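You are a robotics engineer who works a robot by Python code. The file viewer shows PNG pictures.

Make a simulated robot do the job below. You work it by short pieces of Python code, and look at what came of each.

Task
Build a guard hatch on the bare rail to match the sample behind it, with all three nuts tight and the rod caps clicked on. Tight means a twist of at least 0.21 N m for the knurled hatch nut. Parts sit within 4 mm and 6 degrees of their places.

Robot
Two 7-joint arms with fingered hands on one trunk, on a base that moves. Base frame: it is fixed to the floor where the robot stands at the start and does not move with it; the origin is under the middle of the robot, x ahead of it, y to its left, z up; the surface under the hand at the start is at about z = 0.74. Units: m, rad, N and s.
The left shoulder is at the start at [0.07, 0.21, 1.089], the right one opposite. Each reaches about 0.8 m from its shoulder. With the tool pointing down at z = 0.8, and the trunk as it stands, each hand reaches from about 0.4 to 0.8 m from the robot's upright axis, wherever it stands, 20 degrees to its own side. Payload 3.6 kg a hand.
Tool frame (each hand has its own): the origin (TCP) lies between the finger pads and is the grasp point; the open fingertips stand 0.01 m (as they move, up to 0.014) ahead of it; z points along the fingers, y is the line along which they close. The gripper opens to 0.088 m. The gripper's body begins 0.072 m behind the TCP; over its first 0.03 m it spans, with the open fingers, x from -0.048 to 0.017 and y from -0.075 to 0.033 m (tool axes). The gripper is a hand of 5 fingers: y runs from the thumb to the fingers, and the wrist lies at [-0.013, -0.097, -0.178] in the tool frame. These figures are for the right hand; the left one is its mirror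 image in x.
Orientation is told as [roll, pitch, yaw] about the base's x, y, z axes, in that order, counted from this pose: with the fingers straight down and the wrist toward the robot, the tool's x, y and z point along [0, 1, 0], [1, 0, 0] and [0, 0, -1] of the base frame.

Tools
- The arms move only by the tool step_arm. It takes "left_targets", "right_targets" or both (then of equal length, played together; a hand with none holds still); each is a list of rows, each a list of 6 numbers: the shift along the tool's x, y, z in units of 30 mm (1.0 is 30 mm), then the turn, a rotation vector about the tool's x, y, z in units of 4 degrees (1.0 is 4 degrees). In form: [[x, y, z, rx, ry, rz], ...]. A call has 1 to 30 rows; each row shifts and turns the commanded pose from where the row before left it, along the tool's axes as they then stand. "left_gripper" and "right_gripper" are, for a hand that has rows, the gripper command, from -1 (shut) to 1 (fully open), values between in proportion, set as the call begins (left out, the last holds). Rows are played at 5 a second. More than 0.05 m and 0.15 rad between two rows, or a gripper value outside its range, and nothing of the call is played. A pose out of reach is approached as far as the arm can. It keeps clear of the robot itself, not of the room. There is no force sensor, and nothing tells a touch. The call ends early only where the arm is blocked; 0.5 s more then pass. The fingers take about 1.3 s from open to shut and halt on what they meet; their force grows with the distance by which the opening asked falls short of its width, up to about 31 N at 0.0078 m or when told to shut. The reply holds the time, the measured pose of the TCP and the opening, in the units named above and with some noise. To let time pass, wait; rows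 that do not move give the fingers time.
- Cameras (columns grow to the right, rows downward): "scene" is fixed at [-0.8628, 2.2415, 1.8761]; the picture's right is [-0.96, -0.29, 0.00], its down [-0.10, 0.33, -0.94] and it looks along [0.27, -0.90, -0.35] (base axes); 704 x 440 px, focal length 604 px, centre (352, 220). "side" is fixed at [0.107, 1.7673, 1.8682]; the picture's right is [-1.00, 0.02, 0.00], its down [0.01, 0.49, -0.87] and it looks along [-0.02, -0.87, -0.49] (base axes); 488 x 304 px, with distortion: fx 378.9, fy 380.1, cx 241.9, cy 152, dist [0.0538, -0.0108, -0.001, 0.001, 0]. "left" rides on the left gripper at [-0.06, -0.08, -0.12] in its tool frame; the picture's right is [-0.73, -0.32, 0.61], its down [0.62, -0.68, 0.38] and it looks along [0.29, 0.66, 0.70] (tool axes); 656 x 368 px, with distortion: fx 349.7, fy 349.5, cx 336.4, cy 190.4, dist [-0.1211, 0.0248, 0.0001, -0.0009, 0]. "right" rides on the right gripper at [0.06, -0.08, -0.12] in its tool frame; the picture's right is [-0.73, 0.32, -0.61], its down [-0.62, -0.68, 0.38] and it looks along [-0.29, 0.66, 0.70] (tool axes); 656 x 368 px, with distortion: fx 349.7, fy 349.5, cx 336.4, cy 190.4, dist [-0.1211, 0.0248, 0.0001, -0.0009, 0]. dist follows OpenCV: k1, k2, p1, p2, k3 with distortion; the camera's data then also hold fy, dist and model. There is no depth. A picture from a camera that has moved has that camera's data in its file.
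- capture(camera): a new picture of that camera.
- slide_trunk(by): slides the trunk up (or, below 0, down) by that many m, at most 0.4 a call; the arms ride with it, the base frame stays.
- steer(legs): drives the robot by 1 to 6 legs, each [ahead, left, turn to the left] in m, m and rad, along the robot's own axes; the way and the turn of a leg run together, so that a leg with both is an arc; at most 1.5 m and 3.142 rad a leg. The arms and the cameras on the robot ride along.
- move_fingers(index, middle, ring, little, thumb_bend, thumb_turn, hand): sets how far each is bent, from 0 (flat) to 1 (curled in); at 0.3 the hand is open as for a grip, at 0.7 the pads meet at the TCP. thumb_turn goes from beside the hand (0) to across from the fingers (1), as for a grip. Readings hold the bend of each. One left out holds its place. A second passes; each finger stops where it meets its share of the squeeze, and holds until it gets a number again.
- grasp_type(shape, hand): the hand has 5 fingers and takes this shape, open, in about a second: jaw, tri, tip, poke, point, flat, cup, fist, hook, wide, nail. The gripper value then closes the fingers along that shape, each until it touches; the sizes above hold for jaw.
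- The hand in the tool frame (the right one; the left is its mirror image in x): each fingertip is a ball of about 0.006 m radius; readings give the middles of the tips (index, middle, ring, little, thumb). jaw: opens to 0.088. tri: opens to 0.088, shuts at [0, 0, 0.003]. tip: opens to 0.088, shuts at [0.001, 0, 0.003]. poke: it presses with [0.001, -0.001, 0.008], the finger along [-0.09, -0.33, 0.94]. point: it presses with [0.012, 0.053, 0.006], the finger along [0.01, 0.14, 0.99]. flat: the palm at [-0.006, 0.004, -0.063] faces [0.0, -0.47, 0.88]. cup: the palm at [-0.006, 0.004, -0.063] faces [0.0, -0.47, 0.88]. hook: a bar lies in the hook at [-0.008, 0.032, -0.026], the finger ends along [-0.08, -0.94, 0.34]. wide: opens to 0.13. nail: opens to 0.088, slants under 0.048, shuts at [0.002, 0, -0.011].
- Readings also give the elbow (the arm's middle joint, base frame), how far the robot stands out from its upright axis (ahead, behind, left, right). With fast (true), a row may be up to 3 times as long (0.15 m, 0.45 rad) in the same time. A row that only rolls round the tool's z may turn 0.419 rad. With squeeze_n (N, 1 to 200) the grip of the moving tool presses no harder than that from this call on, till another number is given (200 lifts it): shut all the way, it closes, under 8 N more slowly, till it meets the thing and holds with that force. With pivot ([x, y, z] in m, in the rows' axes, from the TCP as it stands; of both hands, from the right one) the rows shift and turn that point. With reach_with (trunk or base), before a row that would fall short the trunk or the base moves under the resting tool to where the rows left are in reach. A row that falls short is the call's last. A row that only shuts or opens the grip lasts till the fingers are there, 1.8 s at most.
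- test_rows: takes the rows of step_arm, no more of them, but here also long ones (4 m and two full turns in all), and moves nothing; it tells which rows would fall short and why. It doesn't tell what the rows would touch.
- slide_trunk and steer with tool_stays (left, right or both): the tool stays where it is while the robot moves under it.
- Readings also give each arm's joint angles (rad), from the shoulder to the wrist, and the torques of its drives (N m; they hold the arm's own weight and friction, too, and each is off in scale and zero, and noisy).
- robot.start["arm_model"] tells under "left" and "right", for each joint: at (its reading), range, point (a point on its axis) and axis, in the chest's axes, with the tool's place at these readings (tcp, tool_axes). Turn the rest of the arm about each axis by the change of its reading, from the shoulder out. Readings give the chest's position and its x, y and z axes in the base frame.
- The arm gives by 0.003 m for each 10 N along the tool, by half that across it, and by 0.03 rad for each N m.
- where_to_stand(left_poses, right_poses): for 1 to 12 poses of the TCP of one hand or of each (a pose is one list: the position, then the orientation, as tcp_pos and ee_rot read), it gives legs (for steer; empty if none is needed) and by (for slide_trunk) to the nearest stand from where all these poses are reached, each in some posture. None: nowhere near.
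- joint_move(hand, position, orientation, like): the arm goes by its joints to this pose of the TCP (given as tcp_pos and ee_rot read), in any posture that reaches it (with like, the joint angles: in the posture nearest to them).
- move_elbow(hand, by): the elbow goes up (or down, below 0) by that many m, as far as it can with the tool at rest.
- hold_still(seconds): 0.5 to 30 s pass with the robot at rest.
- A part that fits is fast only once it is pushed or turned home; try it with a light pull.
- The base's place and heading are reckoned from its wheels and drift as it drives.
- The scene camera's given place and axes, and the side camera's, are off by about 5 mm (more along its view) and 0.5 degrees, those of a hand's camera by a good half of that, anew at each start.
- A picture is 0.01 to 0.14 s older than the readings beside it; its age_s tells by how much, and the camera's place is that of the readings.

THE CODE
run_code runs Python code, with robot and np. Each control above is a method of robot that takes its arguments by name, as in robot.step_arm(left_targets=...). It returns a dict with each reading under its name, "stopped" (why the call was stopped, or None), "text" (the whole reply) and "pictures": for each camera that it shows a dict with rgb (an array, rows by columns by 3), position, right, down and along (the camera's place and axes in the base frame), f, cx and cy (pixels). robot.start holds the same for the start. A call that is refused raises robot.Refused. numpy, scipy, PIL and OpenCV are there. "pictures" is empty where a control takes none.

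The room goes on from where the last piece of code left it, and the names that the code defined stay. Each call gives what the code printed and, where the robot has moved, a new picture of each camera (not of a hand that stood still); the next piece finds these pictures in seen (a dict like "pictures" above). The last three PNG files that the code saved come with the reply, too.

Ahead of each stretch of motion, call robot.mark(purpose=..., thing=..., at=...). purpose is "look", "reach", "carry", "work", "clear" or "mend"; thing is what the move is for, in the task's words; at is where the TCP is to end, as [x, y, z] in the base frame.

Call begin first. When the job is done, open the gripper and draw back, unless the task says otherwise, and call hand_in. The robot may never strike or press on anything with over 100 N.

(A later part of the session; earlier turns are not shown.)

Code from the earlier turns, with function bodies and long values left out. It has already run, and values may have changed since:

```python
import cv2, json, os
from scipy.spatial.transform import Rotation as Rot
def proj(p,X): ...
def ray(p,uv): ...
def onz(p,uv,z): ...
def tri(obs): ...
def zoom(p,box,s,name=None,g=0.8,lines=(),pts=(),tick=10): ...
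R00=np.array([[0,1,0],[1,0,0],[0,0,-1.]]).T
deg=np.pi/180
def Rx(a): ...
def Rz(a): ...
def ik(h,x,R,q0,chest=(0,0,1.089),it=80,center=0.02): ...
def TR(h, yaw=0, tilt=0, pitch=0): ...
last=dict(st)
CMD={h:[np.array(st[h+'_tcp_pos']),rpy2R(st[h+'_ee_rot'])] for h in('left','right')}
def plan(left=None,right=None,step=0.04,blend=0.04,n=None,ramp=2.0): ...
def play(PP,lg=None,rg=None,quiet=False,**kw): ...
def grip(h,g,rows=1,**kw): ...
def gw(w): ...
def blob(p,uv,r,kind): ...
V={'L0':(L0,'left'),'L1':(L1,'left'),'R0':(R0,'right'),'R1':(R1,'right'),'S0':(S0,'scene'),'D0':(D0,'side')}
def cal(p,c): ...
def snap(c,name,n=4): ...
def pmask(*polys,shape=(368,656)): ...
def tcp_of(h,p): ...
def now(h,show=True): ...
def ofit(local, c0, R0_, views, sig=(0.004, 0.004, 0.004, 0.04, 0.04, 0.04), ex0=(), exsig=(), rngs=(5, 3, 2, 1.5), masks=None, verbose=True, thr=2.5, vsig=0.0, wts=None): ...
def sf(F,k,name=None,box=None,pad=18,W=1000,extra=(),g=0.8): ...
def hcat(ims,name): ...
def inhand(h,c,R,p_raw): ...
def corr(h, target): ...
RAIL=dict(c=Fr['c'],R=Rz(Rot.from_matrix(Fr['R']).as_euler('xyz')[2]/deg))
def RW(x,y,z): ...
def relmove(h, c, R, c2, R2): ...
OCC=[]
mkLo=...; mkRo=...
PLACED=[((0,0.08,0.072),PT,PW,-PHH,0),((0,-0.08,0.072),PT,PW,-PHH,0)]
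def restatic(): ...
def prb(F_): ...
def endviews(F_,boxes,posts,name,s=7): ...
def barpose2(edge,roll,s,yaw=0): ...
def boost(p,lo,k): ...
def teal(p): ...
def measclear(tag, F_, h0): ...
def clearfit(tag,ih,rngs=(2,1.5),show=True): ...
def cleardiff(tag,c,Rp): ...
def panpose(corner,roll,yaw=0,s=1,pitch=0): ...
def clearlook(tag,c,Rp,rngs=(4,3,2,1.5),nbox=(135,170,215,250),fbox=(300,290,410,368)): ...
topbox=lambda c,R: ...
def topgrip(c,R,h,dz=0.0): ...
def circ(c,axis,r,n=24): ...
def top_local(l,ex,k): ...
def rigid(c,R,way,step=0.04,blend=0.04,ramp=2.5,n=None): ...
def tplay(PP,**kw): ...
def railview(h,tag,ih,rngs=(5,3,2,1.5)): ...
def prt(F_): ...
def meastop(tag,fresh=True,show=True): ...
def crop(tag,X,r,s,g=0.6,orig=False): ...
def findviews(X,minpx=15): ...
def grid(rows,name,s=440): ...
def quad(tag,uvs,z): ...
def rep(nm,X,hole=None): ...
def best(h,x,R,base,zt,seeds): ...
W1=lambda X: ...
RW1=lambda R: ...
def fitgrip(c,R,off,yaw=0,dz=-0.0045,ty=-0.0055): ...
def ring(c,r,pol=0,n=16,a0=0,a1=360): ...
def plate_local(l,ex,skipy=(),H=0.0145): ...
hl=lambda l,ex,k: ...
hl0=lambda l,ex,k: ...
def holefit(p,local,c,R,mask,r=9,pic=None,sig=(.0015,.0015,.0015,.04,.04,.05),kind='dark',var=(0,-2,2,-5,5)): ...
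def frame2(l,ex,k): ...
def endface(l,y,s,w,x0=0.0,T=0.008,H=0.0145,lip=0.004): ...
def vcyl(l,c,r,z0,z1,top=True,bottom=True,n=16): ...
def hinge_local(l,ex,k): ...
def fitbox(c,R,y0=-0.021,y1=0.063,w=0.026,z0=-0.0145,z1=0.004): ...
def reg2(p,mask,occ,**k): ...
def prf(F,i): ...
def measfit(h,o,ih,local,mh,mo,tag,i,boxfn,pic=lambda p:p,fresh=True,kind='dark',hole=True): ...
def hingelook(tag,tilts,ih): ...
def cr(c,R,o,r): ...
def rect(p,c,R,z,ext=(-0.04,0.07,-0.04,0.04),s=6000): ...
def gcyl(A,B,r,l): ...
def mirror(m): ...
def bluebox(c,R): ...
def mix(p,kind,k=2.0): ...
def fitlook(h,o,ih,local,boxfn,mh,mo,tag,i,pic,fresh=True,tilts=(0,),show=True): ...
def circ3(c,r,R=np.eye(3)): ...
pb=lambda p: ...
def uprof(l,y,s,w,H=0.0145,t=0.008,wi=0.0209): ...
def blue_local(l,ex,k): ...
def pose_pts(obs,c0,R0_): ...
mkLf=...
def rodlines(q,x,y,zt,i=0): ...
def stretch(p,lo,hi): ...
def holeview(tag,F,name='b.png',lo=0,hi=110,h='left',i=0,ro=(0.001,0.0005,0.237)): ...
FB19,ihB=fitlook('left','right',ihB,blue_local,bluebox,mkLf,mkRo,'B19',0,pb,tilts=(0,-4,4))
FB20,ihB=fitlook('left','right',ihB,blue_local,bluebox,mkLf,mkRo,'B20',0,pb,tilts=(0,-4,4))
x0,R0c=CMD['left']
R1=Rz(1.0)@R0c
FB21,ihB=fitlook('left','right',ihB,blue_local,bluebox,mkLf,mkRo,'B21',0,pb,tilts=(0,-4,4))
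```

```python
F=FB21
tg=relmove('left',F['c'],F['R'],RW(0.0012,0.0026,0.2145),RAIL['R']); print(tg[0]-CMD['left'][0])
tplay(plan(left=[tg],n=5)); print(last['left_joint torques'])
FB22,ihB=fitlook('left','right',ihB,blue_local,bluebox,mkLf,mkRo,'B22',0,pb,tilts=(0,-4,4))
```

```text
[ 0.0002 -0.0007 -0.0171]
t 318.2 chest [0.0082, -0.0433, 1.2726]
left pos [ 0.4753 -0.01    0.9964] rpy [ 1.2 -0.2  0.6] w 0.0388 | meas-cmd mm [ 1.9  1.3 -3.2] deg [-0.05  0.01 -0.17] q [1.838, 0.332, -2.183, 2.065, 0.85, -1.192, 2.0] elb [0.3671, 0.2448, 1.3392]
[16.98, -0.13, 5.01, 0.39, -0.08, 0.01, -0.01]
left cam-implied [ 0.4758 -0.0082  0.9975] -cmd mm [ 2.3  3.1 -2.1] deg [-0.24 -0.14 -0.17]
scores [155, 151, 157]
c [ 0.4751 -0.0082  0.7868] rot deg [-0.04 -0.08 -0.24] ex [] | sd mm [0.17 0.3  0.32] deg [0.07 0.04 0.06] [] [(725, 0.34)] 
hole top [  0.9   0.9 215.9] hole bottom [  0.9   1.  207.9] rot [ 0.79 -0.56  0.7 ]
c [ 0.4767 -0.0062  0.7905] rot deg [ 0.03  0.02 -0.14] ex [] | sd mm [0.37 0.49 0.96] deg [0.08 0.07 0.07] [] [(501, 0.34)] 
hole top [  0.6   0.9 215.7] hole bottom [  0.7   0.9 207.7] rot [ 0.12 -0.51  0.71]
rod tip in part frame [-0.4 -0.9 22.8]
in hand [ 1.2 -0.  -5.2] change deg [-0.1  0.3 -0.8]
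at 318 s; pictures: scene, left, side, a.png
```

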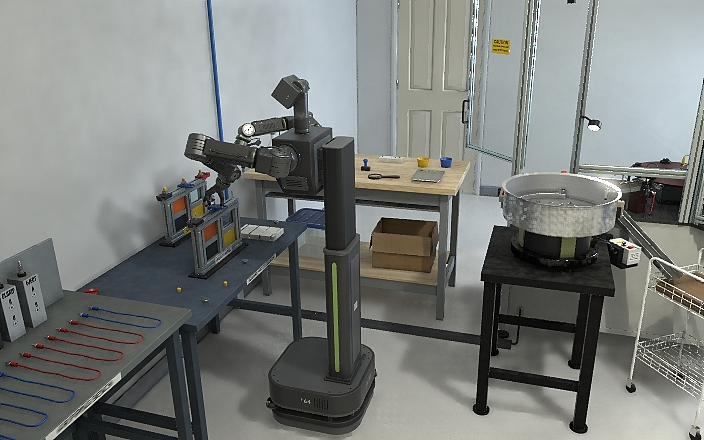

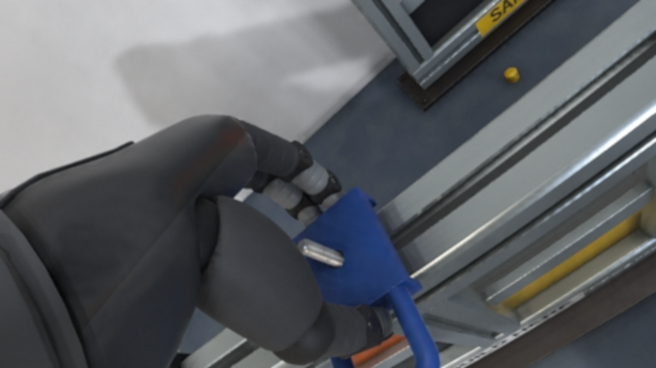

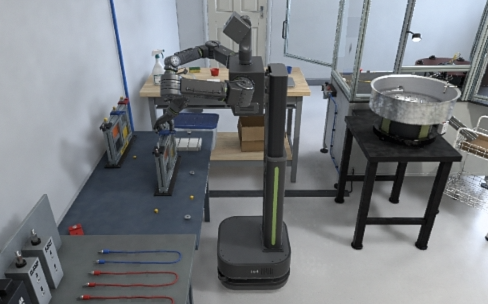

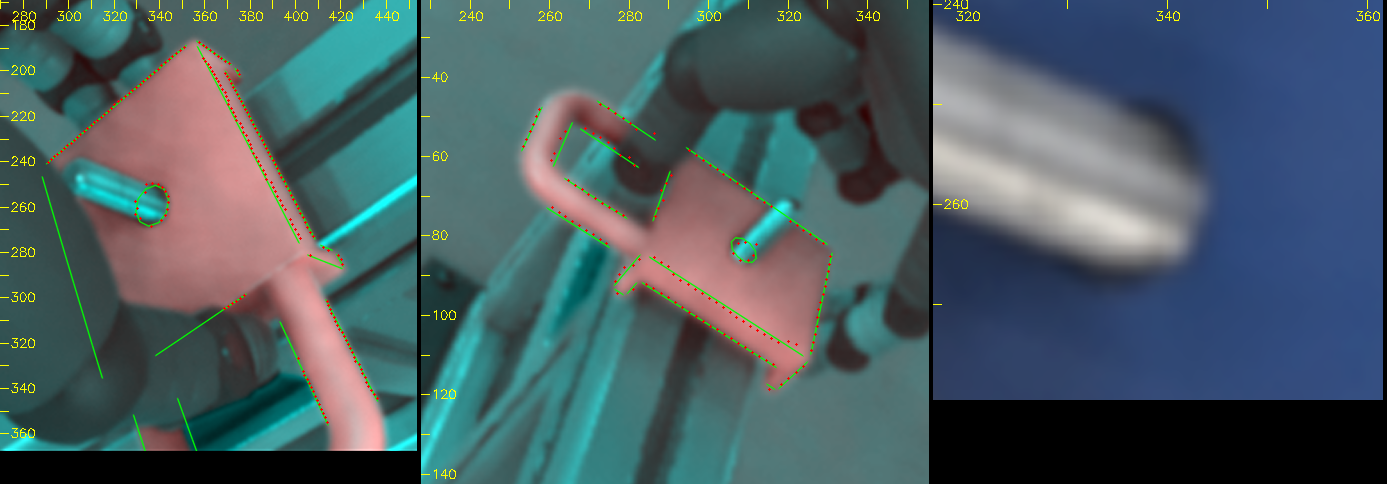

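```python
x0,R0c=CMD['left']
tplay(plan(left=[(x0+[-0.0003,0,-0.0065],Rz(-0.6)@R0c)],n=3)); print(last['left_joint torques'])
FB23,ihB=fitlook('left','right',ihB,blue_local,bluebox,mkLf,mkRo,'B23',0,pb,tilts=(0,-4,4))
```

```text
t 319.0 chest [0.0083, -0.0431, 1.2727]
left pos [ 0.4754 -0.0089  0.9911] rpy [ 1.  -0.3  0.2] w 0.0389 | meas-cmd mm [ 2.3  2.4 -2. ] deg [-0.22 -0.04  0.03] q [1.822, 0.328, -2.189, 2.058, 0.833, -1.185, 2.0] elb [0.371, 0.2462, 1.3278]
[15.5, 0.21, 4.49, 1.61, 0.13, 0.1, 0.05]
left cam-implied [ 0.4758 -0.0096  0.9915] -cmd mm [ 2.7  1.6 -1.6] deg [-0.15  0.03 -0.01]
scores [160, 160, 162]
c [ 0.4747 -0.0097  0.7877] rot deg [-0.02 -0.07 -0.23] ex [] | sd mm [0.14 0.26 0.23] deg [0.07 0.04 0.06] [] [(747, 0.23)] 
hole top [  1.5   1.1 209. ] hole bottom [  1.6   1.4 201. ] rot [ 1.81 -0.51  0.09]
c [ 0.4767 -0.0063  0.7907] rot deg [ 0.03  0.02 -0.16] ex [] | sd mm [0.38 0.48 0.94] deg [0.08 0.07 0.07] [] [(465, 0.28)] 
hole top [  0.9   1.  209. ] hole bottom [  0.9   1.1 201. ] rot [ 0.79 -0.24  0.2 ]
rod tip in part frame [-0.8 -0.6 29.5]
in hand [ 1.2 -0.  -5.4] change deg [0.1 0.6 0.1]
at 319 s; pictures: scene, left, side, a.png
```

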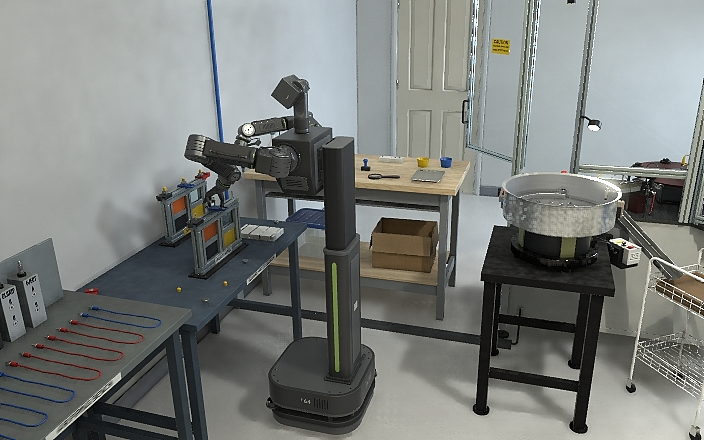

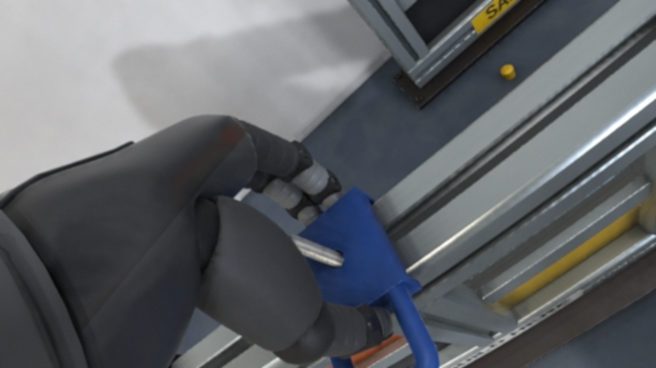

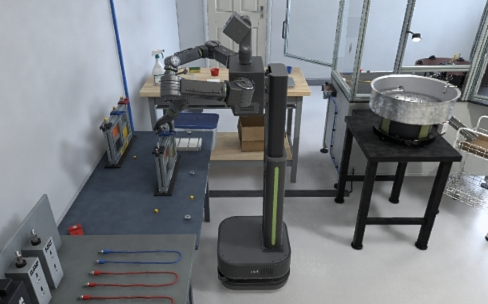

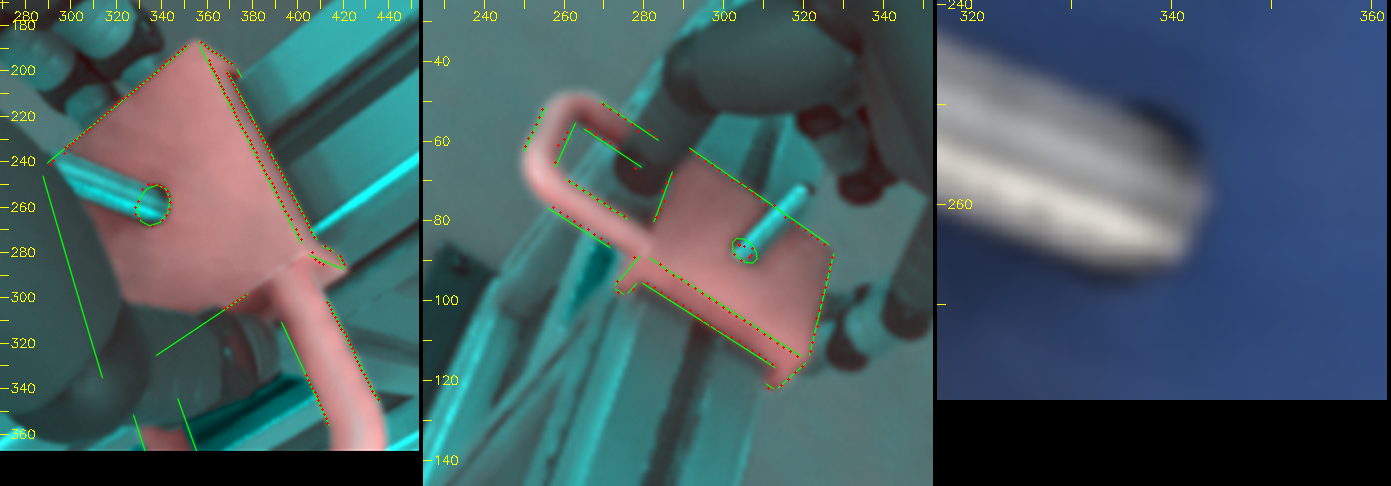

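```python
PLACED.append(((-0.017,0,0.2088),0.042,0.022,-0.0145,0.0)); restatic()
ims=[zoom(cal(*V['B14l']),(540,85,656,200),5),zoom(cal(*V['B11l']),(515,175,615,265),6),zoom(cal(*V['B0l']),(565,165,650,245),6)]
hcat(ims,'a.png')
def yawscan(h,X,base,zt,q0,yaws,tl=0,pt=0):
    out=[]; 
    Q=Rz(-base[2]); xl=Q@(np.array(X)-[base[0],base[1],0]); 
    i0=int(np.argmin(abs(np.array(yaws)-(0 if h=='left' else 0)))); res={}
    for order in (range(i0,len(yaws)),range(i0,-1,-1)):
        q=np.array(q0)
        for i in order:
            q,e,m,P=ik(h,xl,Q@TR(h,yaws[i],tl,pt),q,np.array([0.005,0,zt]),it=60); res[i]=(round(m.min(),2) if e<0.002 else -1,int(m.argmin()+1))
    return ' '.join(f'{yaws[i]}:{res[i][0]}/{res[i][1]}' for i in range(len(yaws)))
qL=np.array(last['left_joint angles']); b=np.array(last['robot x, y, heading']); b[2]=0
for i in(0,1,-1):
  for zt in (1.27,1.38):
    print(i,zt,yawscan('left',RW(0,0.16*i,0.222),b,zt,qL,list(range(-160,81,20))))
```

```text
0 1.27 -160:0.0/6 -140:0.12/6 -120:0.28/6 -100:0.44/6 -80:0.6/6 -60:0.54/4 -40:0.45/4 -20:0.38/6 0:0.25/6 20:0.22/6 40:0.19/6 60:0.15/6 80:0.08/6
0 1.38 -160:0.02/6 -140:0.17/6 -120:0.33/6 -100:0.52/6 -80:0.75/6 -60:0.71/4 -40:0.61/6 -20:0.38/6 0:0.2/6 20:0.13/6 40:0.12/6 60:0.1/6 80:0.06/6
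1 1.27 -160:0.0/6 -140:0.03/6 -120:0.15/6 -100:0.29/6 -80:0.46/6 -60:0.52/4 -40:0.4/4 -20:0.3/4 0:0.26/4 20:0.12/6 40:0.12/3 60:0.04/3 80:0.0/3
1 1.38 -160:0.0/6 -140:0.1/6 -120:0.22/6 -100:0.38/6 -80:0.61/6 -60:0.69/4 -40:0.57/4 -20:0.48/4 0:0.37/6 20:0.1/6 40:0.07/6 60:0.1/6 80:0.05/3
-1 1.27 -160:-1/5 -140:0.08/6 -120:0.29/6 -100:0.47/6 -80:0.61/2 -60:0.6/2 -40:0.48/6 -20:0.34/6 0:0.22/6 20:0.09/2 40:-1/2 60:-1/2 80:-1/2
-1 1.38 -160:-1/2 -140:0.07/6 -120:0.32/6 -100:0.5/2 -80:0.56/2 -60:0.57/2 -40:0.49/6 -20:0.31/6 0:0.17/6 20:0.08/6 40:-1/2 60:-1/2 80:-1/2
at 319 s; pictures: a.png
```

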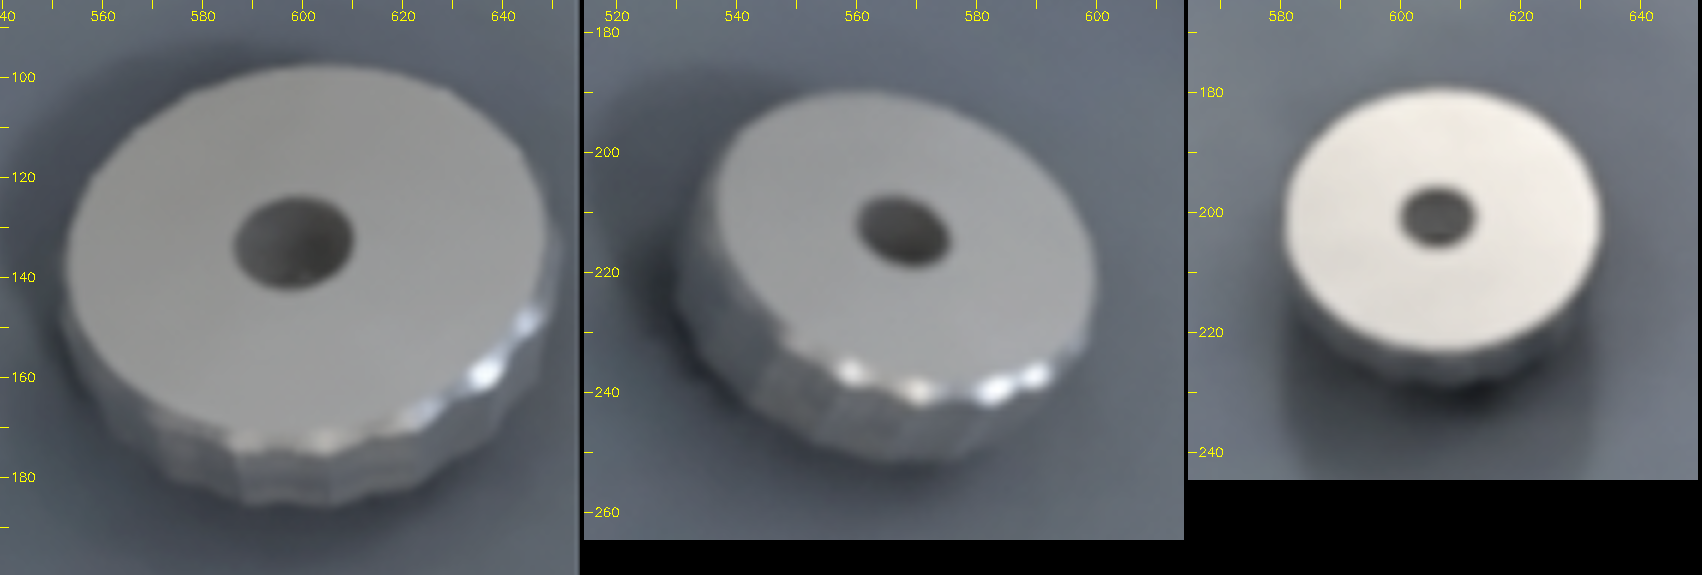

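```python
NEX=[0.013,0.0033,0.009,0.0135]
def nut_local(l,ex,k):
    r,rh,t,ro=ex if len(ex) else NEX
    a=np.arctan2(l[1],l[0])/deg
    return ring([0,0,0],r,n=18)+ring([0,0,0],rh,n=10)+ring([0,0,-t],ro-0.0003,n=8,a0=a-65,a1=a+65)
p1,p2,p3=cal(*V['B11l']),cal(*V['B14l']),cal(*V['B13l'])
X,e=tri([(p1,(567.5,213)),(p2,(598.3,133.3))]); print(X,e,onz(p1,(567.5,213),0.755),onz(p2,(598.3,133.3),0.755))
FN=ofit(nut_local,onz(p2,(598.3,133.3),0.755),np.eye(3),[p1,p2],sig=(.003,.003,.003,.005,.005,.001),ex0=NEX,exsig=[.001,.0005,.001,.001],vsig=0.001,rngs=(5,3,2,1.5),thr=1.5)
hcat([sf(FN,0,W=550,g=1.0),sf(FN,1,W=550,g=1.0)],'a.png')
q=FB23['q2']; print(onz(cal(*V['B23r']),blob(cal(*V['B23r']),(135.5,144),4,'dark'),0.755))
```

```text
[ 0.35   -0.0097  0.7558] [array([-0.3, -0.6]), array([0.6, 0.7])] [ 0.35   -0.0102  0.755 ] [ 0.3507 -0.01    0.755 ]
c [ 0.3502 -0.0099  0.7554] rot deg [ 0.02  0.03 -0.  ] ex [0.0132 0.0034 0.0093 0.014 ] | sd mm [1.01 1.21 1.79] deg [0.26 0.26 0.06] [0.2  0.09 0.5  0.33] [(113, 0.12), (190, 0.18)] ('voff', array([-0.4,  0.1,  0.1,  0.4, -0. , -0. ]))
[ 0.3513 -0.0061  0.755 ]
at 319 s; pictures: a.png
```

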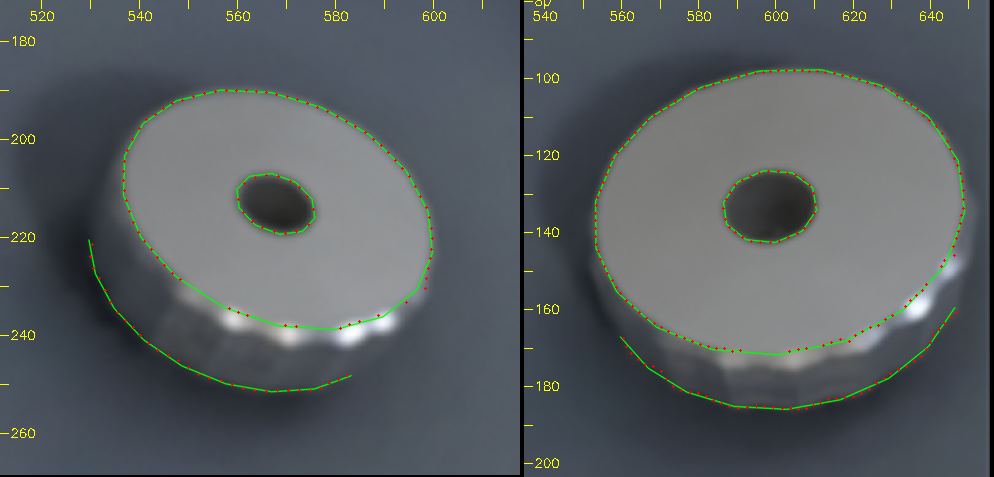

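```python
NEX=[0.0132,0.0034,0.0095,0.014]
robot.mark(purpose='clear',thing='blue handle',at=[0.474,-0.011,1.05])
grip('left',gw(0.056))
snap('right','N0r',n=6)
x0,R0c=CMD['left']
robot.mark(purpose='reach',thing='knurled nut',at=[0.352,-0.01,0.752])
YN=15
G=fitgrip(FN['c'],np.eye(3),(0,0),yaw=YN,dz=-0.006,ty=-0.001); print(G[0])
PP=plan(left=[(x0+[0,0,0.058],R0c),(np.array([0.385,0.05,1.045]),TR('left',3)),(np.array([0.36,0.045,0.88]),TR('left',10)),(G[0]+[-0.002,-0.001,0.06],G[1]),(G[0]+[-0.002,-0.001,0.024],G[1])],blend=0.03)
print(np.round([p[0] for p in PP['left']],3))
tplay(PP)
now('left'); pl=snap('left','N1l',n=8); p=snap('right','N1r',n=6)
```

```text
t 320.6 chest [0.0065, -0.0452, 1.2735]
left pos [ 0.4745 -0.0104  0.9906] rpy [ 1.  -0.2  0.2] w 0.0558 | meas-cmd mm [ 1.4  0.9 -2.5] deg [-0.22  0.07  0.03] q [1.822, 0.33, -2.19, 2.059, 0.831, -1.185, 2.002] elb [0.3665, 0.2435, 1.3296]
[ 0.3512 -0.0096  0.7524]
[[ 0.473 -0.011  1.003]
 [ 0.473 -0.011  1.03 ]
 [ 0.457 -0.     1.049]
 [ 0.427  0.021  1.048]
 [ 0.397  0.041  1.044]
 [ 0.381  0.049  1.02 ]
 [ 0.376  0.048  0.983]
 [ 0.37   0.047  0.945]
 [ 0.364  0.046  0.908]
 [ 0.359  0.037  0.873]
 [ 0.354  0.015  0.843]
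 [ 0.35  -0.007  0.813]
 [ 0.349 -0.011  0.786]
 [ 0.349 -0.011  0.776]]
t 324.0 chest [0.0074, -0.045, 1.2727]
left pos [ 0.3512 -0.0108  0.7759] rpy [-0.1  0.3 15. ] w 0.0555 | meas-cmd mm [ 2.  -0.2 -0.5] deg [-0.18  0.25  0.01] q [1.272, 0.024, -2.473, 1.834, 0.497, -1.403, 2.653] elb [0.3613, 0.1585, 1.1588]
left cam-implied [ 0.3506 -0.01    0.7755] -cmd mm [ 1.4  0.6 -1. ] deg [-0.25  0.26  0.02]
at 324 s; pictures: scene, left, side
```

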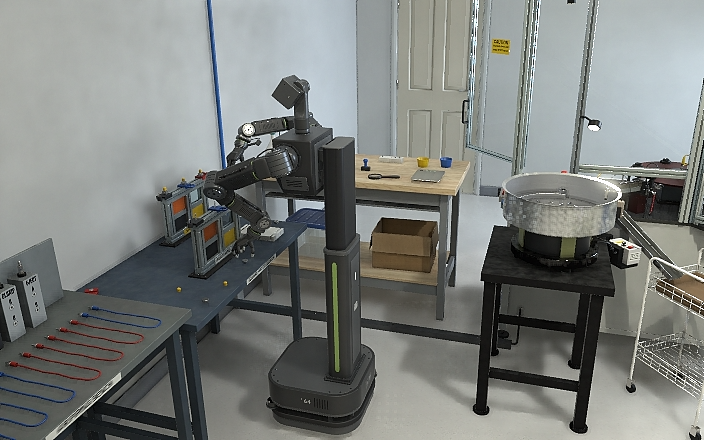

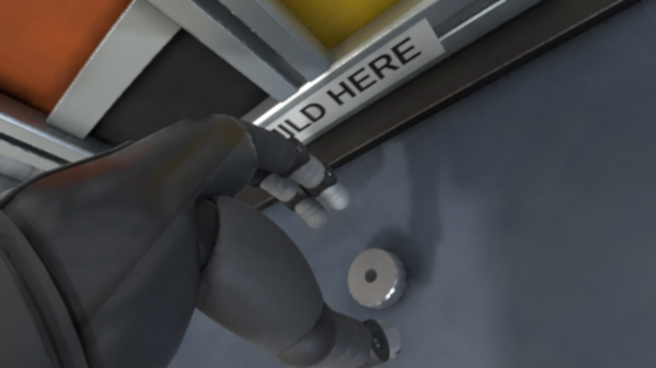

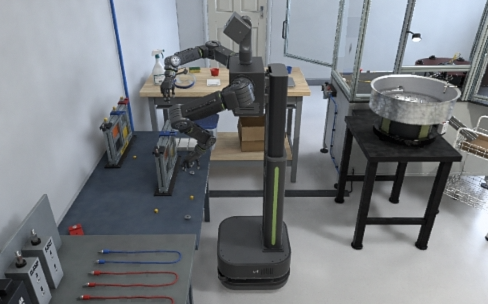

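```python
def nutfit(p,c0,mask,R=np.eye(3),sig=(.002,.002,.0015,.005,.005,.001),seed=True):
    if seed:
        uv=blob(p,proj(p,c0)[0],9,'dark'); uv=blob(p,uv,9,'dark'); v=ray(p,uv); c0=p['position']+v*((c0-p['position'])@R[:,2])/(v@R[:,2])
    return ofit(nut_local,c0,R,[p],masks=[mask],sig=sig,rngs=(3,2,1.5),thr=1.5)
def tipsin(h,tag,F,R=None):
    x,Rt=tcp_of(h,V[tag][0]); R=Rt@R00.T if R is None else R
    print([list(map(float,np.round(R.T@(x+Rt@t-F['c'])*1e3,1))) for t in np.array(last[h+'_fingertips'])[[0,1,4]]])
FN1=nutfit(pl,FN['c'],mkLo); tipsin('left','N1l',FN1)
G=fitgrip(FN1['c'],np.eye(3),(0,0),yaw=0,dz=-0.006,ty=-0.001); tg=corr('left',G); print(G[0],tg[0])
tplay(plan(left=[tg],n=5),lg=gw(0.044)); now('left')
pl=snap('left','N2l',n=8); FN2=nutfit(pl,FN1['c'],mkLo); tipsin('left','N2l',FN2)
hcat([sf(FN1,0,W=450,g=1.0),sf(FN2,0,W=450,g=1.0)],'a.png')
```

```text
c [ 0.349  -0.009   0.7548] rot deg [-0.01  0.04  0.  ] ex [] | sd mm [0.37 0.43 0.81] deg [0.28 0.28 0.06] [] [(88, 0.16)] 
[[35.3, -8.5, 18.1], [35.4, 7.0, 17.1], [-33.1, -1.2, 18.9]]
[ 0.35   -0.009   0.7518] [ 0.3486 -0.0096  0.7527]
t 325.3 chest [0.0081, -0.0439, 1.2721]
left pos [ 0.3506 -0.0086  0.7511] rpy [ 0.1 -0.1  0.1] w 0.0429 | meas-cmd mm [ 2.   1.  -1.6] deg [-0.2   0.15  0.07] q [1.168, 0.145, -2.447, 1.796, 0.229, -1.311, 2.403] elb [0.3464, 0.1956, 1.1281]
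left cam-implied [ 0.3506 -0.0072  0.7502] -cmd mm [ 2.   2.3 -2.5] deg [-0.24  0.14  0.04]
c [ 0.3502 -0.0088  0.7547] rot deg [-0.02  0.02  0.  ] ex [] | sd mm [0.46 0.36 0.77] deg [0.28 0.28 0.06] [] [(85, 0.15)] 
[[27.2, -5.5, -6.8], [27.7, 9.9, -7.1], [-27.9, 1.7, -7.3]]
at 325 s; pictures: scene, left, side, a.png
```

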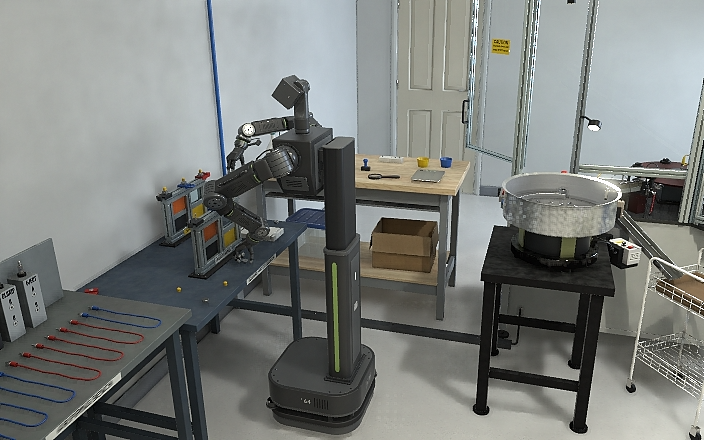

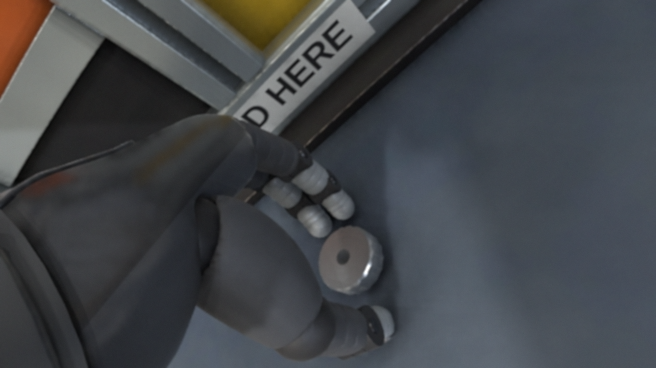

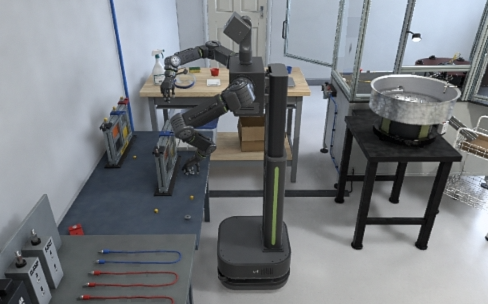

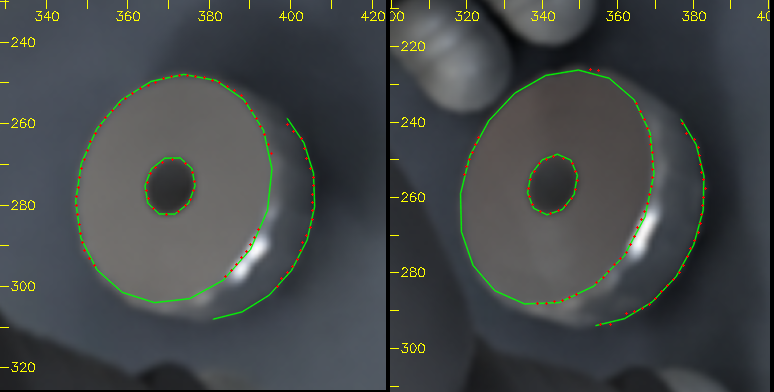

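```python
x0,R0c=CMD['left']
play({'left':[(x0+[0.0003,-0.002,0.0015],R0c)]},quiet=True)
grip('left',-1,squeeze_n=12); now('left')
mkLn=pmask([(0,200),(130,135),(195,108),(250,112),(312,142),(345,185),(356,215),(345,224),(322,236),(312,250),(322,296),(350,300),(385,296),(395,330),(350,368),(0,368)])
pl=snap('left','N3l',n=8); FN3=nutfit(pl,FN2['c'],mkLn,sig=(.002,.002,.001,.04,.04,.001)); tipsin('left','N3l',FN3)
hcat([sf(FN3,0,W=550,g=1.0,pad=35)],'a.png')
```

```text
t 327.8 chest [0.0075, -0.0429, 1.2731]
left pos [ 0.3497 -0.0096  0.7526] rpy [ 0.1 -0.1  0.2] w 0.0221 | meas-cmd mm [ 0.8  2.  -1.6] deg [-0.2   0.15  0.19] q [1.145, 0.166, -2.414, 1.796, 0.216, -1.321, 2.37] elb [0.3434, 0.1987, 1.1265]
left cam-implied [ 0.3504 -0.0102  0.7524] -cmd mm [ 1.5  1.4 -1.9] deg [-0.27  0.13  0.04]
c [ 0.3524 -0.0095  0.755 ] rot deg [-1.33  1.2  -0.01] ex [] | sd mm [0.48 0.34 0.71] deg [1.13 1.06 0.06] [] [(93, 0.17)] 
[[14.9, -8.7, -5.8], [15.6, 7.0, -5.4], [-18.5, -1.1, -5.4]]
at 328 s; pictures: scene, left, side, a.png
```

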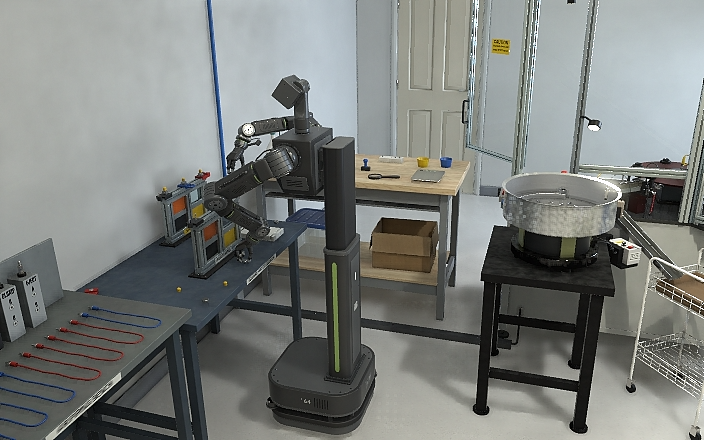

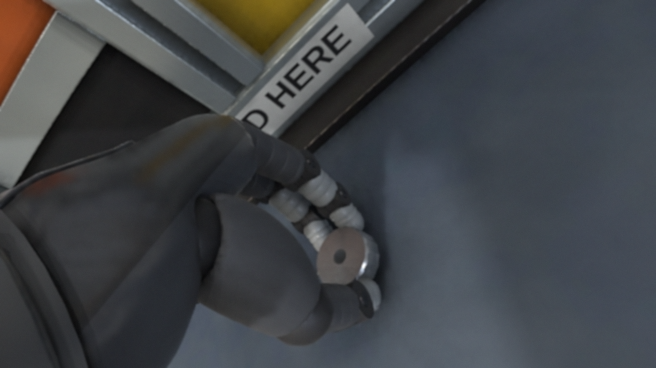

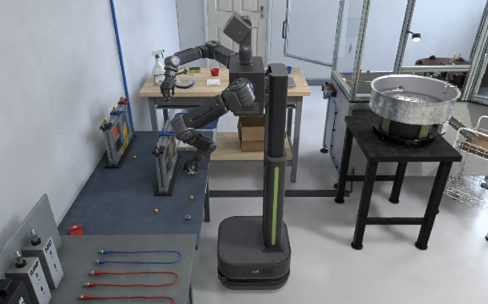

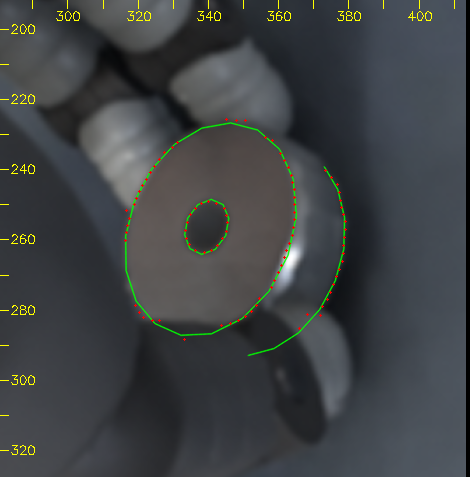

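```python
ihN=inhand('left',FN3['c'],FN3['R'],V['N3l'][0]); print(ihN[0])
robot.mark(purpose='carry',thing='knurled nut',at=[0.475,-0.008,1.01])
x0,R0c=CMD['left']; Rt=TR('left',YN)
xt=RW(0.001,0.001,0.261)-Rt@ihN[0]-[0.002,0.002,0]; print(xt)
PP=plan(left=[(x0+[0,0,0.05],R0c),(np.array([0.36,0.045,0.88]),TR('left',0)),(np.array([0.39,0.05,1.06]),TR('left',3)),(xt+[0,0,0.018],Rt),(xt,Rt)],blend=0.03)
print(np.round([p[0] for p in PP['left'][-7:]],3)); tplay(PP); print(last['left_joint torques']); now('left')
pl=snap('left','N4l',n=12); p=snap('right','N4r',n=12)
hcat([zoom(pl,(290,200,430,320),5),zoom(p,(280,30,360,110),7.5)],'a.png')
```

```text
[ 0.0007  0.002  -0.0027]
[ 0.4715 -0.0108  1.0468]
[[ 0.379  0.048  0.994]
 [ 0.385  0.049  1.031]
 [ 0.399  0.043  1.057]
 [ 0.426  0.023  1.062]
 [ 0.456  0.001  1.064]
 [ 0.472 -0.011  1.056]
 [ 0.472 -0.011  1.047]]
t 331.0 chest [0.0077, -0.0428, 1.2727]
left pos [ 0.4721 -0.0094  1.0446] rpy [-0.1  0.1 15.2] w 0.0216 | meas-cmd mm [ 0.6  1.4 -2.2] deg [-0.13  0.03  0.18] q [2.011, 0.251, -2.173, 2.066, 1.121, -1.26, 2.182] elb [0.3533, 0.2217, 1.3874]
[17.49, 1.18, 4.75, -1.03, -0.35, -0.25, 0.09]
left cam-implied [ 0.4723 -0.0085  1.0457] -cmd mm [ 0.8  2.3 -1.1] deg [-0.14  0.17  0.19]
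at 331 s; pictures: scene, left, side, a.png
```

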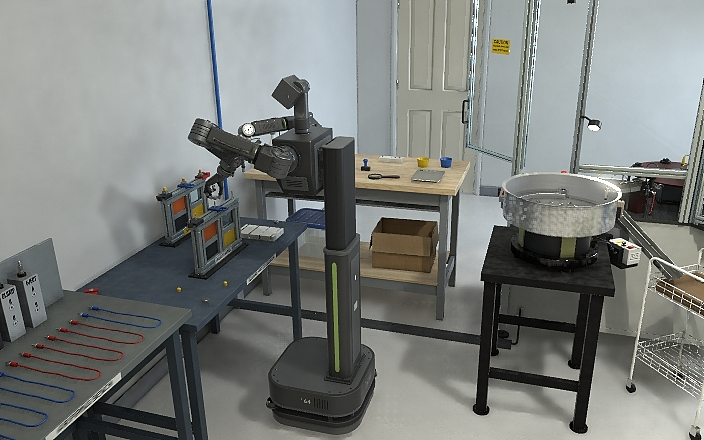

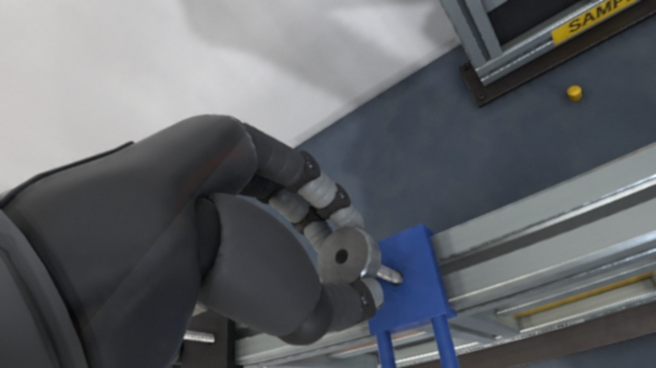

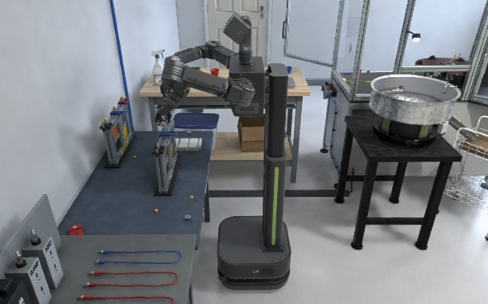

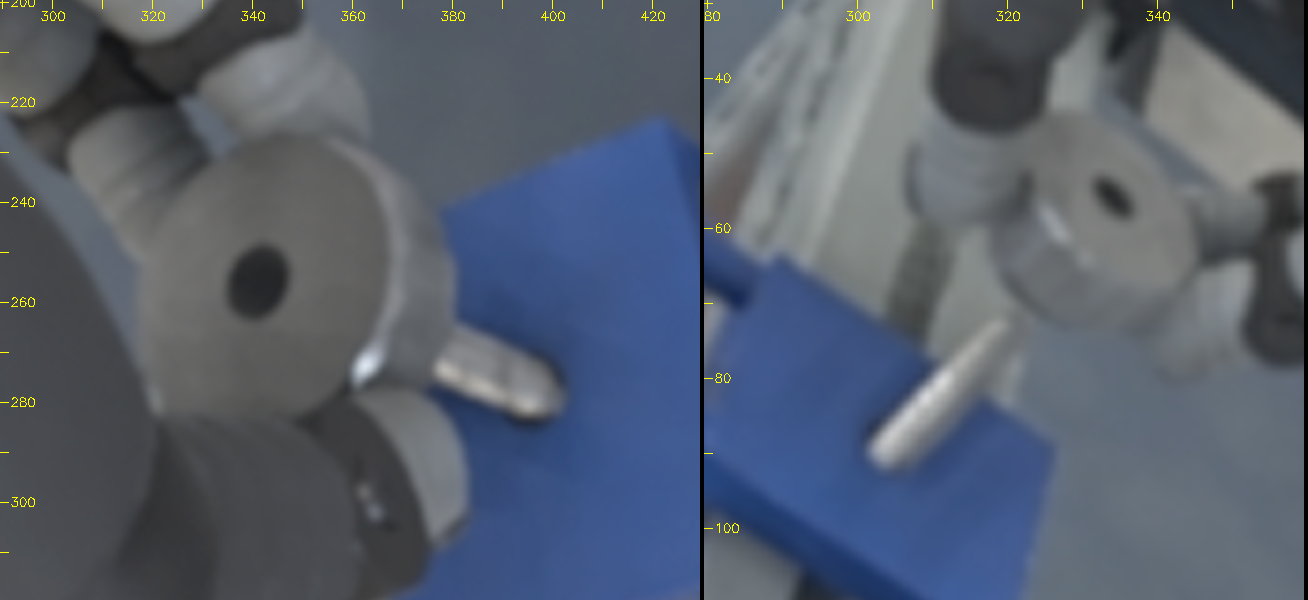

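```python
def rodaz(p,X0,z0,z1,pic,mask=None,show=None):
    # vertical rod through X0 (base frame); returns the point on its axis, shifted sideways only
    X=np.array(X0,float); d=X[:2]-p['position'][:2]; n=np.r_[-d[1],d[0],0]/np.linalg.norm(d); im=pic(p)['rgb'][...,0].astype(np.float32)
    s=np.arange(-0.008,0.00801,0.0001); zs=np.linspace(z0,z1,25)
    P=X[None,None]*[1,1,0]+s[None,:,None]*n+zs[:,None,None]*np.array([0,0,1.0])
    uv=proj(p,P.reshape(-1,3)).reshape(len(zs),len(s),2).astype(np.float32); pr=cv2.remap(im,uv[...,0],uv[...,1],cv2.INTER_CUBIC).mean(0)
    g=np.gradient(pr); sc=[abs(g[i-30]-g[i+30]) for i in range(35,len(s)-35)]; i=35+int(np.argmax(sc)); sgn=np.sign(g[i-30]-g[i+30])
    def pk(j,sg):
        w=np.clip(sg*g[j-12:j+13],0,None)**2; return (w*s[j-12:j+13]).sum()/w.sum()
    a,b=pk(max(i-30,12),sgn),pk(min(i+30,len(s)-13),-sgn)
    print('  rod edges mm',round(a*1e3,2),round(b*1e3,2),'width',round((b-a)*1e3,2))
    return X+n*(a+b)/2,n
def lateral(p,X,n,Y):
    # sideways offset of the ray to Y from the vertical plane through X
    d=X[:2]-p['position'][:2]; n=np.r_[-d[1],d[0],0]/np.linalg.norm(d); return float((Y-p['position'])@n),n
def nutlook(h,o,tag,ih,i,pic,zr=((0.212,0.222),(0.211,0.219)),fresh=True,mask=None,rod=None):
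    if fresh: now(h); snap(h,tag+h[0],n=10); snap(o,tag+o[0],n=10)
    p=cal(*V[tag+h[0]]); q=cal(*V[tag+o[0]]); x,R=tcp_of(h,V[tag+h[0]][0])
    F=nutfit(p,x+R@ih[0],mask,R=R@ih[1],sig=(.001,.001,.001,.04,.04,.001))
    uv=blob(q,proj(q,F['c'])[0],6,'dark'); uv=blob(q,uv,5,'dark'); v=ray(q,uv); c2=q['position']+v*((F['c']-q['position'])@v)
    OCC[:]=[]; F2=ofit(nut_local,c2,F['R'],[q],sig=(.0002,.0002,.0002,.02,.02,.001),rngs=(2,1.5),thr=1.5,verbose=False)
    A=[];B=[]; X0=RW(0,0.16*i,0); hb=F['R']@[0,0,-0.0145]; ims=[]
    for k,(pp,c,z) in enumerate(((p,F['c'],zr[0]),(q,c2,zr[1]))):
        if z is not None:
            X,n=rodaz(pp,X0,X0[2]+z[0],X0[2]+z[1],pic); ROT[k]=X-pp['position']*0
        else: X=ROT[k]; n=None
        d,n=lateral(pp,X,n,c); A.append(n[:2]); B.append(d)
        u=proj(pp,c+hb)[0]; r=42 if k==0 else 26
        L=[np.array([X*[1,1,0]+[0,0,X0[2]+zz]+s*n*0.003 for zz in(0.209,0.2355)]) for s in(1,-1)]+[(circ3(c,0.0132,F['R']),(255,255,0)),(circ3(c,0.0034,F['R']),(255,255,0)),(circ3(c+hb,0.0034,F['R']),(255,0,0))]
        ims.append(zoom(pp,(u[0]-r,u[1]-r,u[0]+r,u[1]+r),280/r,lines=L))
    top=np.linalg.solve(A,B); ztop=(F['c']-X0)[2]
    print('nut top rel rod mm',np.round(top*1e3,2),'hub',np.round((top+hb[:2])*1e3,2),'z top',round(ztop*1e3,1),'tilt',np.round(Rot.from_matrix(F['R']).as_euler('xyz')[:2]/deg,1),np.round(Rot.from_matrix(F2['R']).as_euler('xyz')[:2]/deg,1))
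    hcat(ims,'a.png'); F['top']=top; F['hub']=top+hb[:2]; F['z']=ztop
    ih2=inhand(h,F['c'],F['R'],V[tag+h[0]][0]); print('in hand',np.round(ih2[0]*1e3,1),'change deg',np.round(Rot.from_matrix(ih2[1]@ih[1].T).as_rotvec()/deg,1))
    return F,ih2
ROT={}
FN4,ihN=nutlook('left','right','N4',ihN,0,pb,fresh=False,mask=mkLn)
```

```text
c [ 0.4737 -0.0084  1.0486] rot deg [ 0.18  0.58 15.18] ex [] | sd mm [0.37 0.4  0.68] deg [1.17 1.25 0.06] [] [(100, 0.24)] 
  rod edges mm -3.52 3.01 width 6.53
  rod edges mm -5.64 0.7 width 6.34
nut top rel rod mm [-2.28 -1.55] hub [-2.43 -1.55] z top 260.2 tilt [0.2 0.6] [0.3 0.5]
in hand [-0.2  1.4 -2.9] change deg [-1.   1.6 -0. ]
at 331 s; pictures: a.png
```

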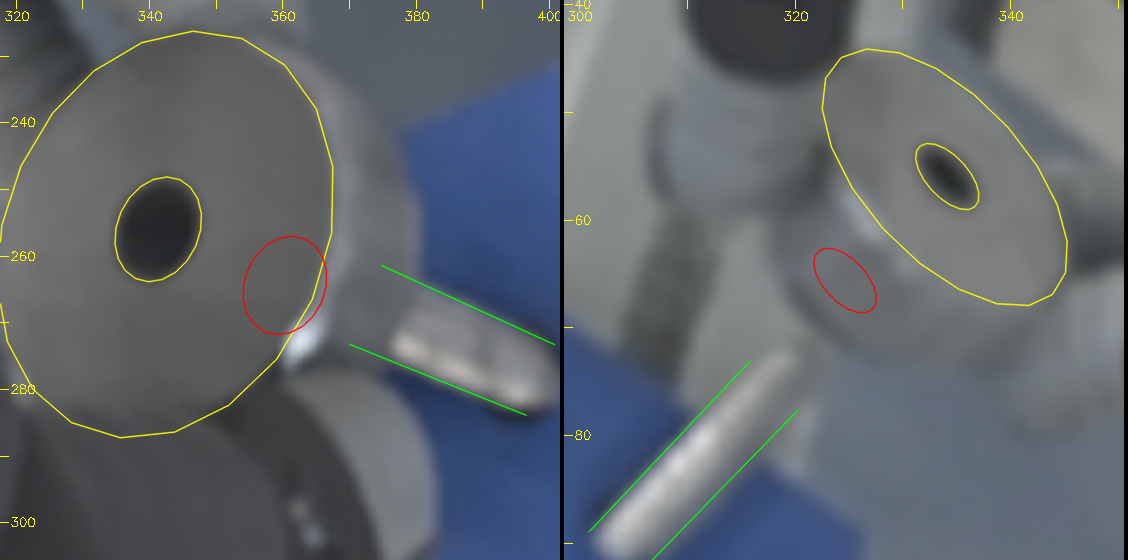

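```python
x0,R0c=CMD['left']
d=np.r_[-FN4['hub'],-0.008]
tplay({'left':[(x0+d*[1,1,0.4],R0c),(x0+d,R0c)]}); print(last['left_joint torques'])
FN5,ihN=nutlook('left','right','N5',ihN,0,pb,zr=((0.2115,0.218),(0.211,0.219)),mask=mkLn)
```

```text
t 332.0 chest [0.0078, -0.0429, 1.2727]
left pos [ 0.4752 -0.0075  1.0373] rpy [-0.1  0.1 15.1] w 0.0216 | meas-cmd mm [ 1.3  1.7 -1.5] deg [-0.13  0.03  0.13] q [1.991, 0.253, -2.187, 2.056, 1.094, -1.253, 2.185] elb [0.3566, 0.2236, 1.3792]
[17.53, 0.86, 4.8, -1.45, -0.4, -0.23, 0.08]
left cam-implied [ 0.4754 -0.0072  1.037 ] -cmd mm [ 1.5  2.1 -1.8] deg [-0.14 -0.05  0.04]
c [ 0.4768 -0.0071  1.04  ] rot deg [ 0.61  0.41 15.03] ex [] | sd mm [0.37 0.4  0.67] deg [1.14 1.27 0.06] [] [(97, 0.2)] 
  rod edges mm -3.86 2.62 width 6.48
  rod edges mm -5.64 0.69 width 6.32
nut top rel rod mm [1.04 0.6 ] hub [0.9  0.73] z top 251.6 tilt [0.6 0.4] [0.7 0.5]
in hand [-0.3  1.3 -3.1] change deg [ 0.   0.5 -0. ]
at 332 s; pictures: scene, left, side, a.png
```

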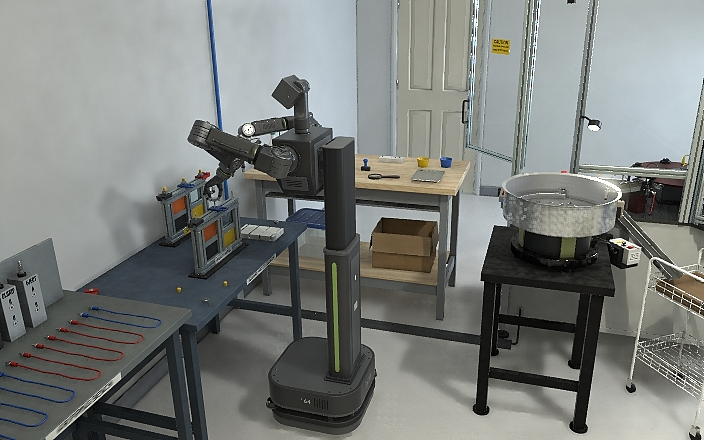

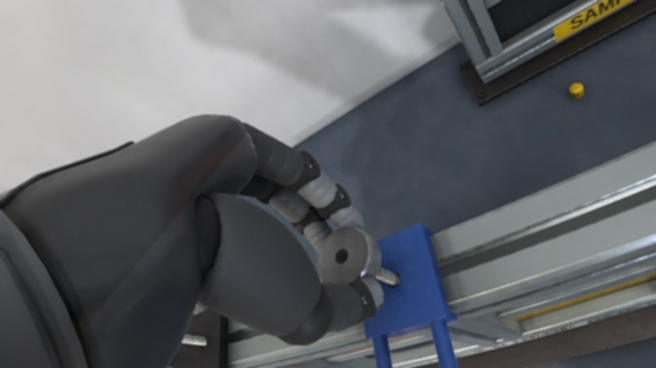

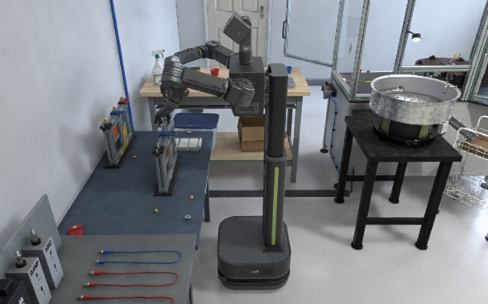

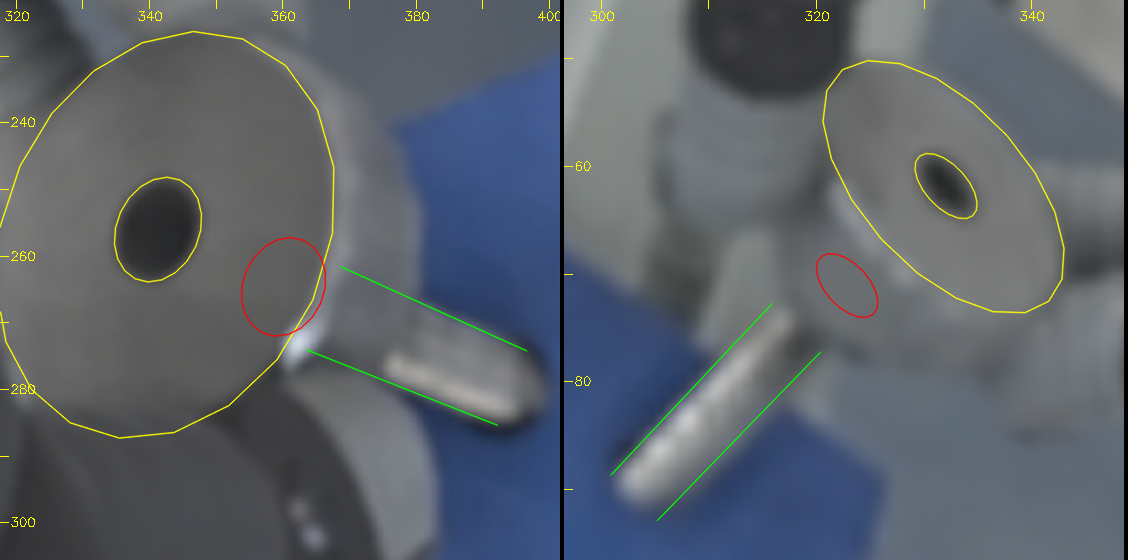

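```python
x0,R0c=CMD['left']
d=np.r_[-FN5['hub']*1.1,-0.004]
tplay({'left':[(x0+d*[1,1,0.1],R0c),(x0+d,R0c)]}); print(last['left_joint torques'])
FN6,ihN=nutlook('left','right','N6',ihN,0,pb,zr=((0.2115,0.216),(0.211,0.219)),mask=mkLn)
```

```text
t 332.7 chest [0.0079, -0.0429, 1.2728]
left pos [ 0.4746 -0.0077  1.0336] rpy [-0.1 -0.1 15.1] w 0.022 | meas-cmd mm [ 1.7  2.3 -1.2] deg [-0.1  -0.09  0.13] q [1.983, 0.248, -2.187, 2.056, 1.087, -1.257, 2.196] elb [0.3584, 0.2206, 1.3773]
[16.08, 1.11, 3.92, -0.05, 0.0, -0.02, -0.02]
left cam-implied [ 0.4727 -0.0075  1.0344] -cmd mm [-0.2  2.5 -0.4] deg [-0.12 -0.01  0.07]
c [ 0.4744 -0.0069  1.0377] rot deg [ 1.69 -0.76 15.06] ex [] | sd mm [0.37 0.4  0.69] deg [1.19 1.36 0.06] [] [(97, 0.19)] 
  rod edges mm -2.01 4.44 width 6.45
  rod edges mm -5.86 0.52 width 6.38
nut top rel rod mm [-0.47 -1.13] hub [-0.4  -0.67] z top 249.2 tilt [ 1.7 -0.8] [ 1.7 -0.7]
in hand [ 0.2  1.8 -3.2] change deg [-1.2  1.1  0. ]
at 333 s; pictures: scene, side, a.png
```

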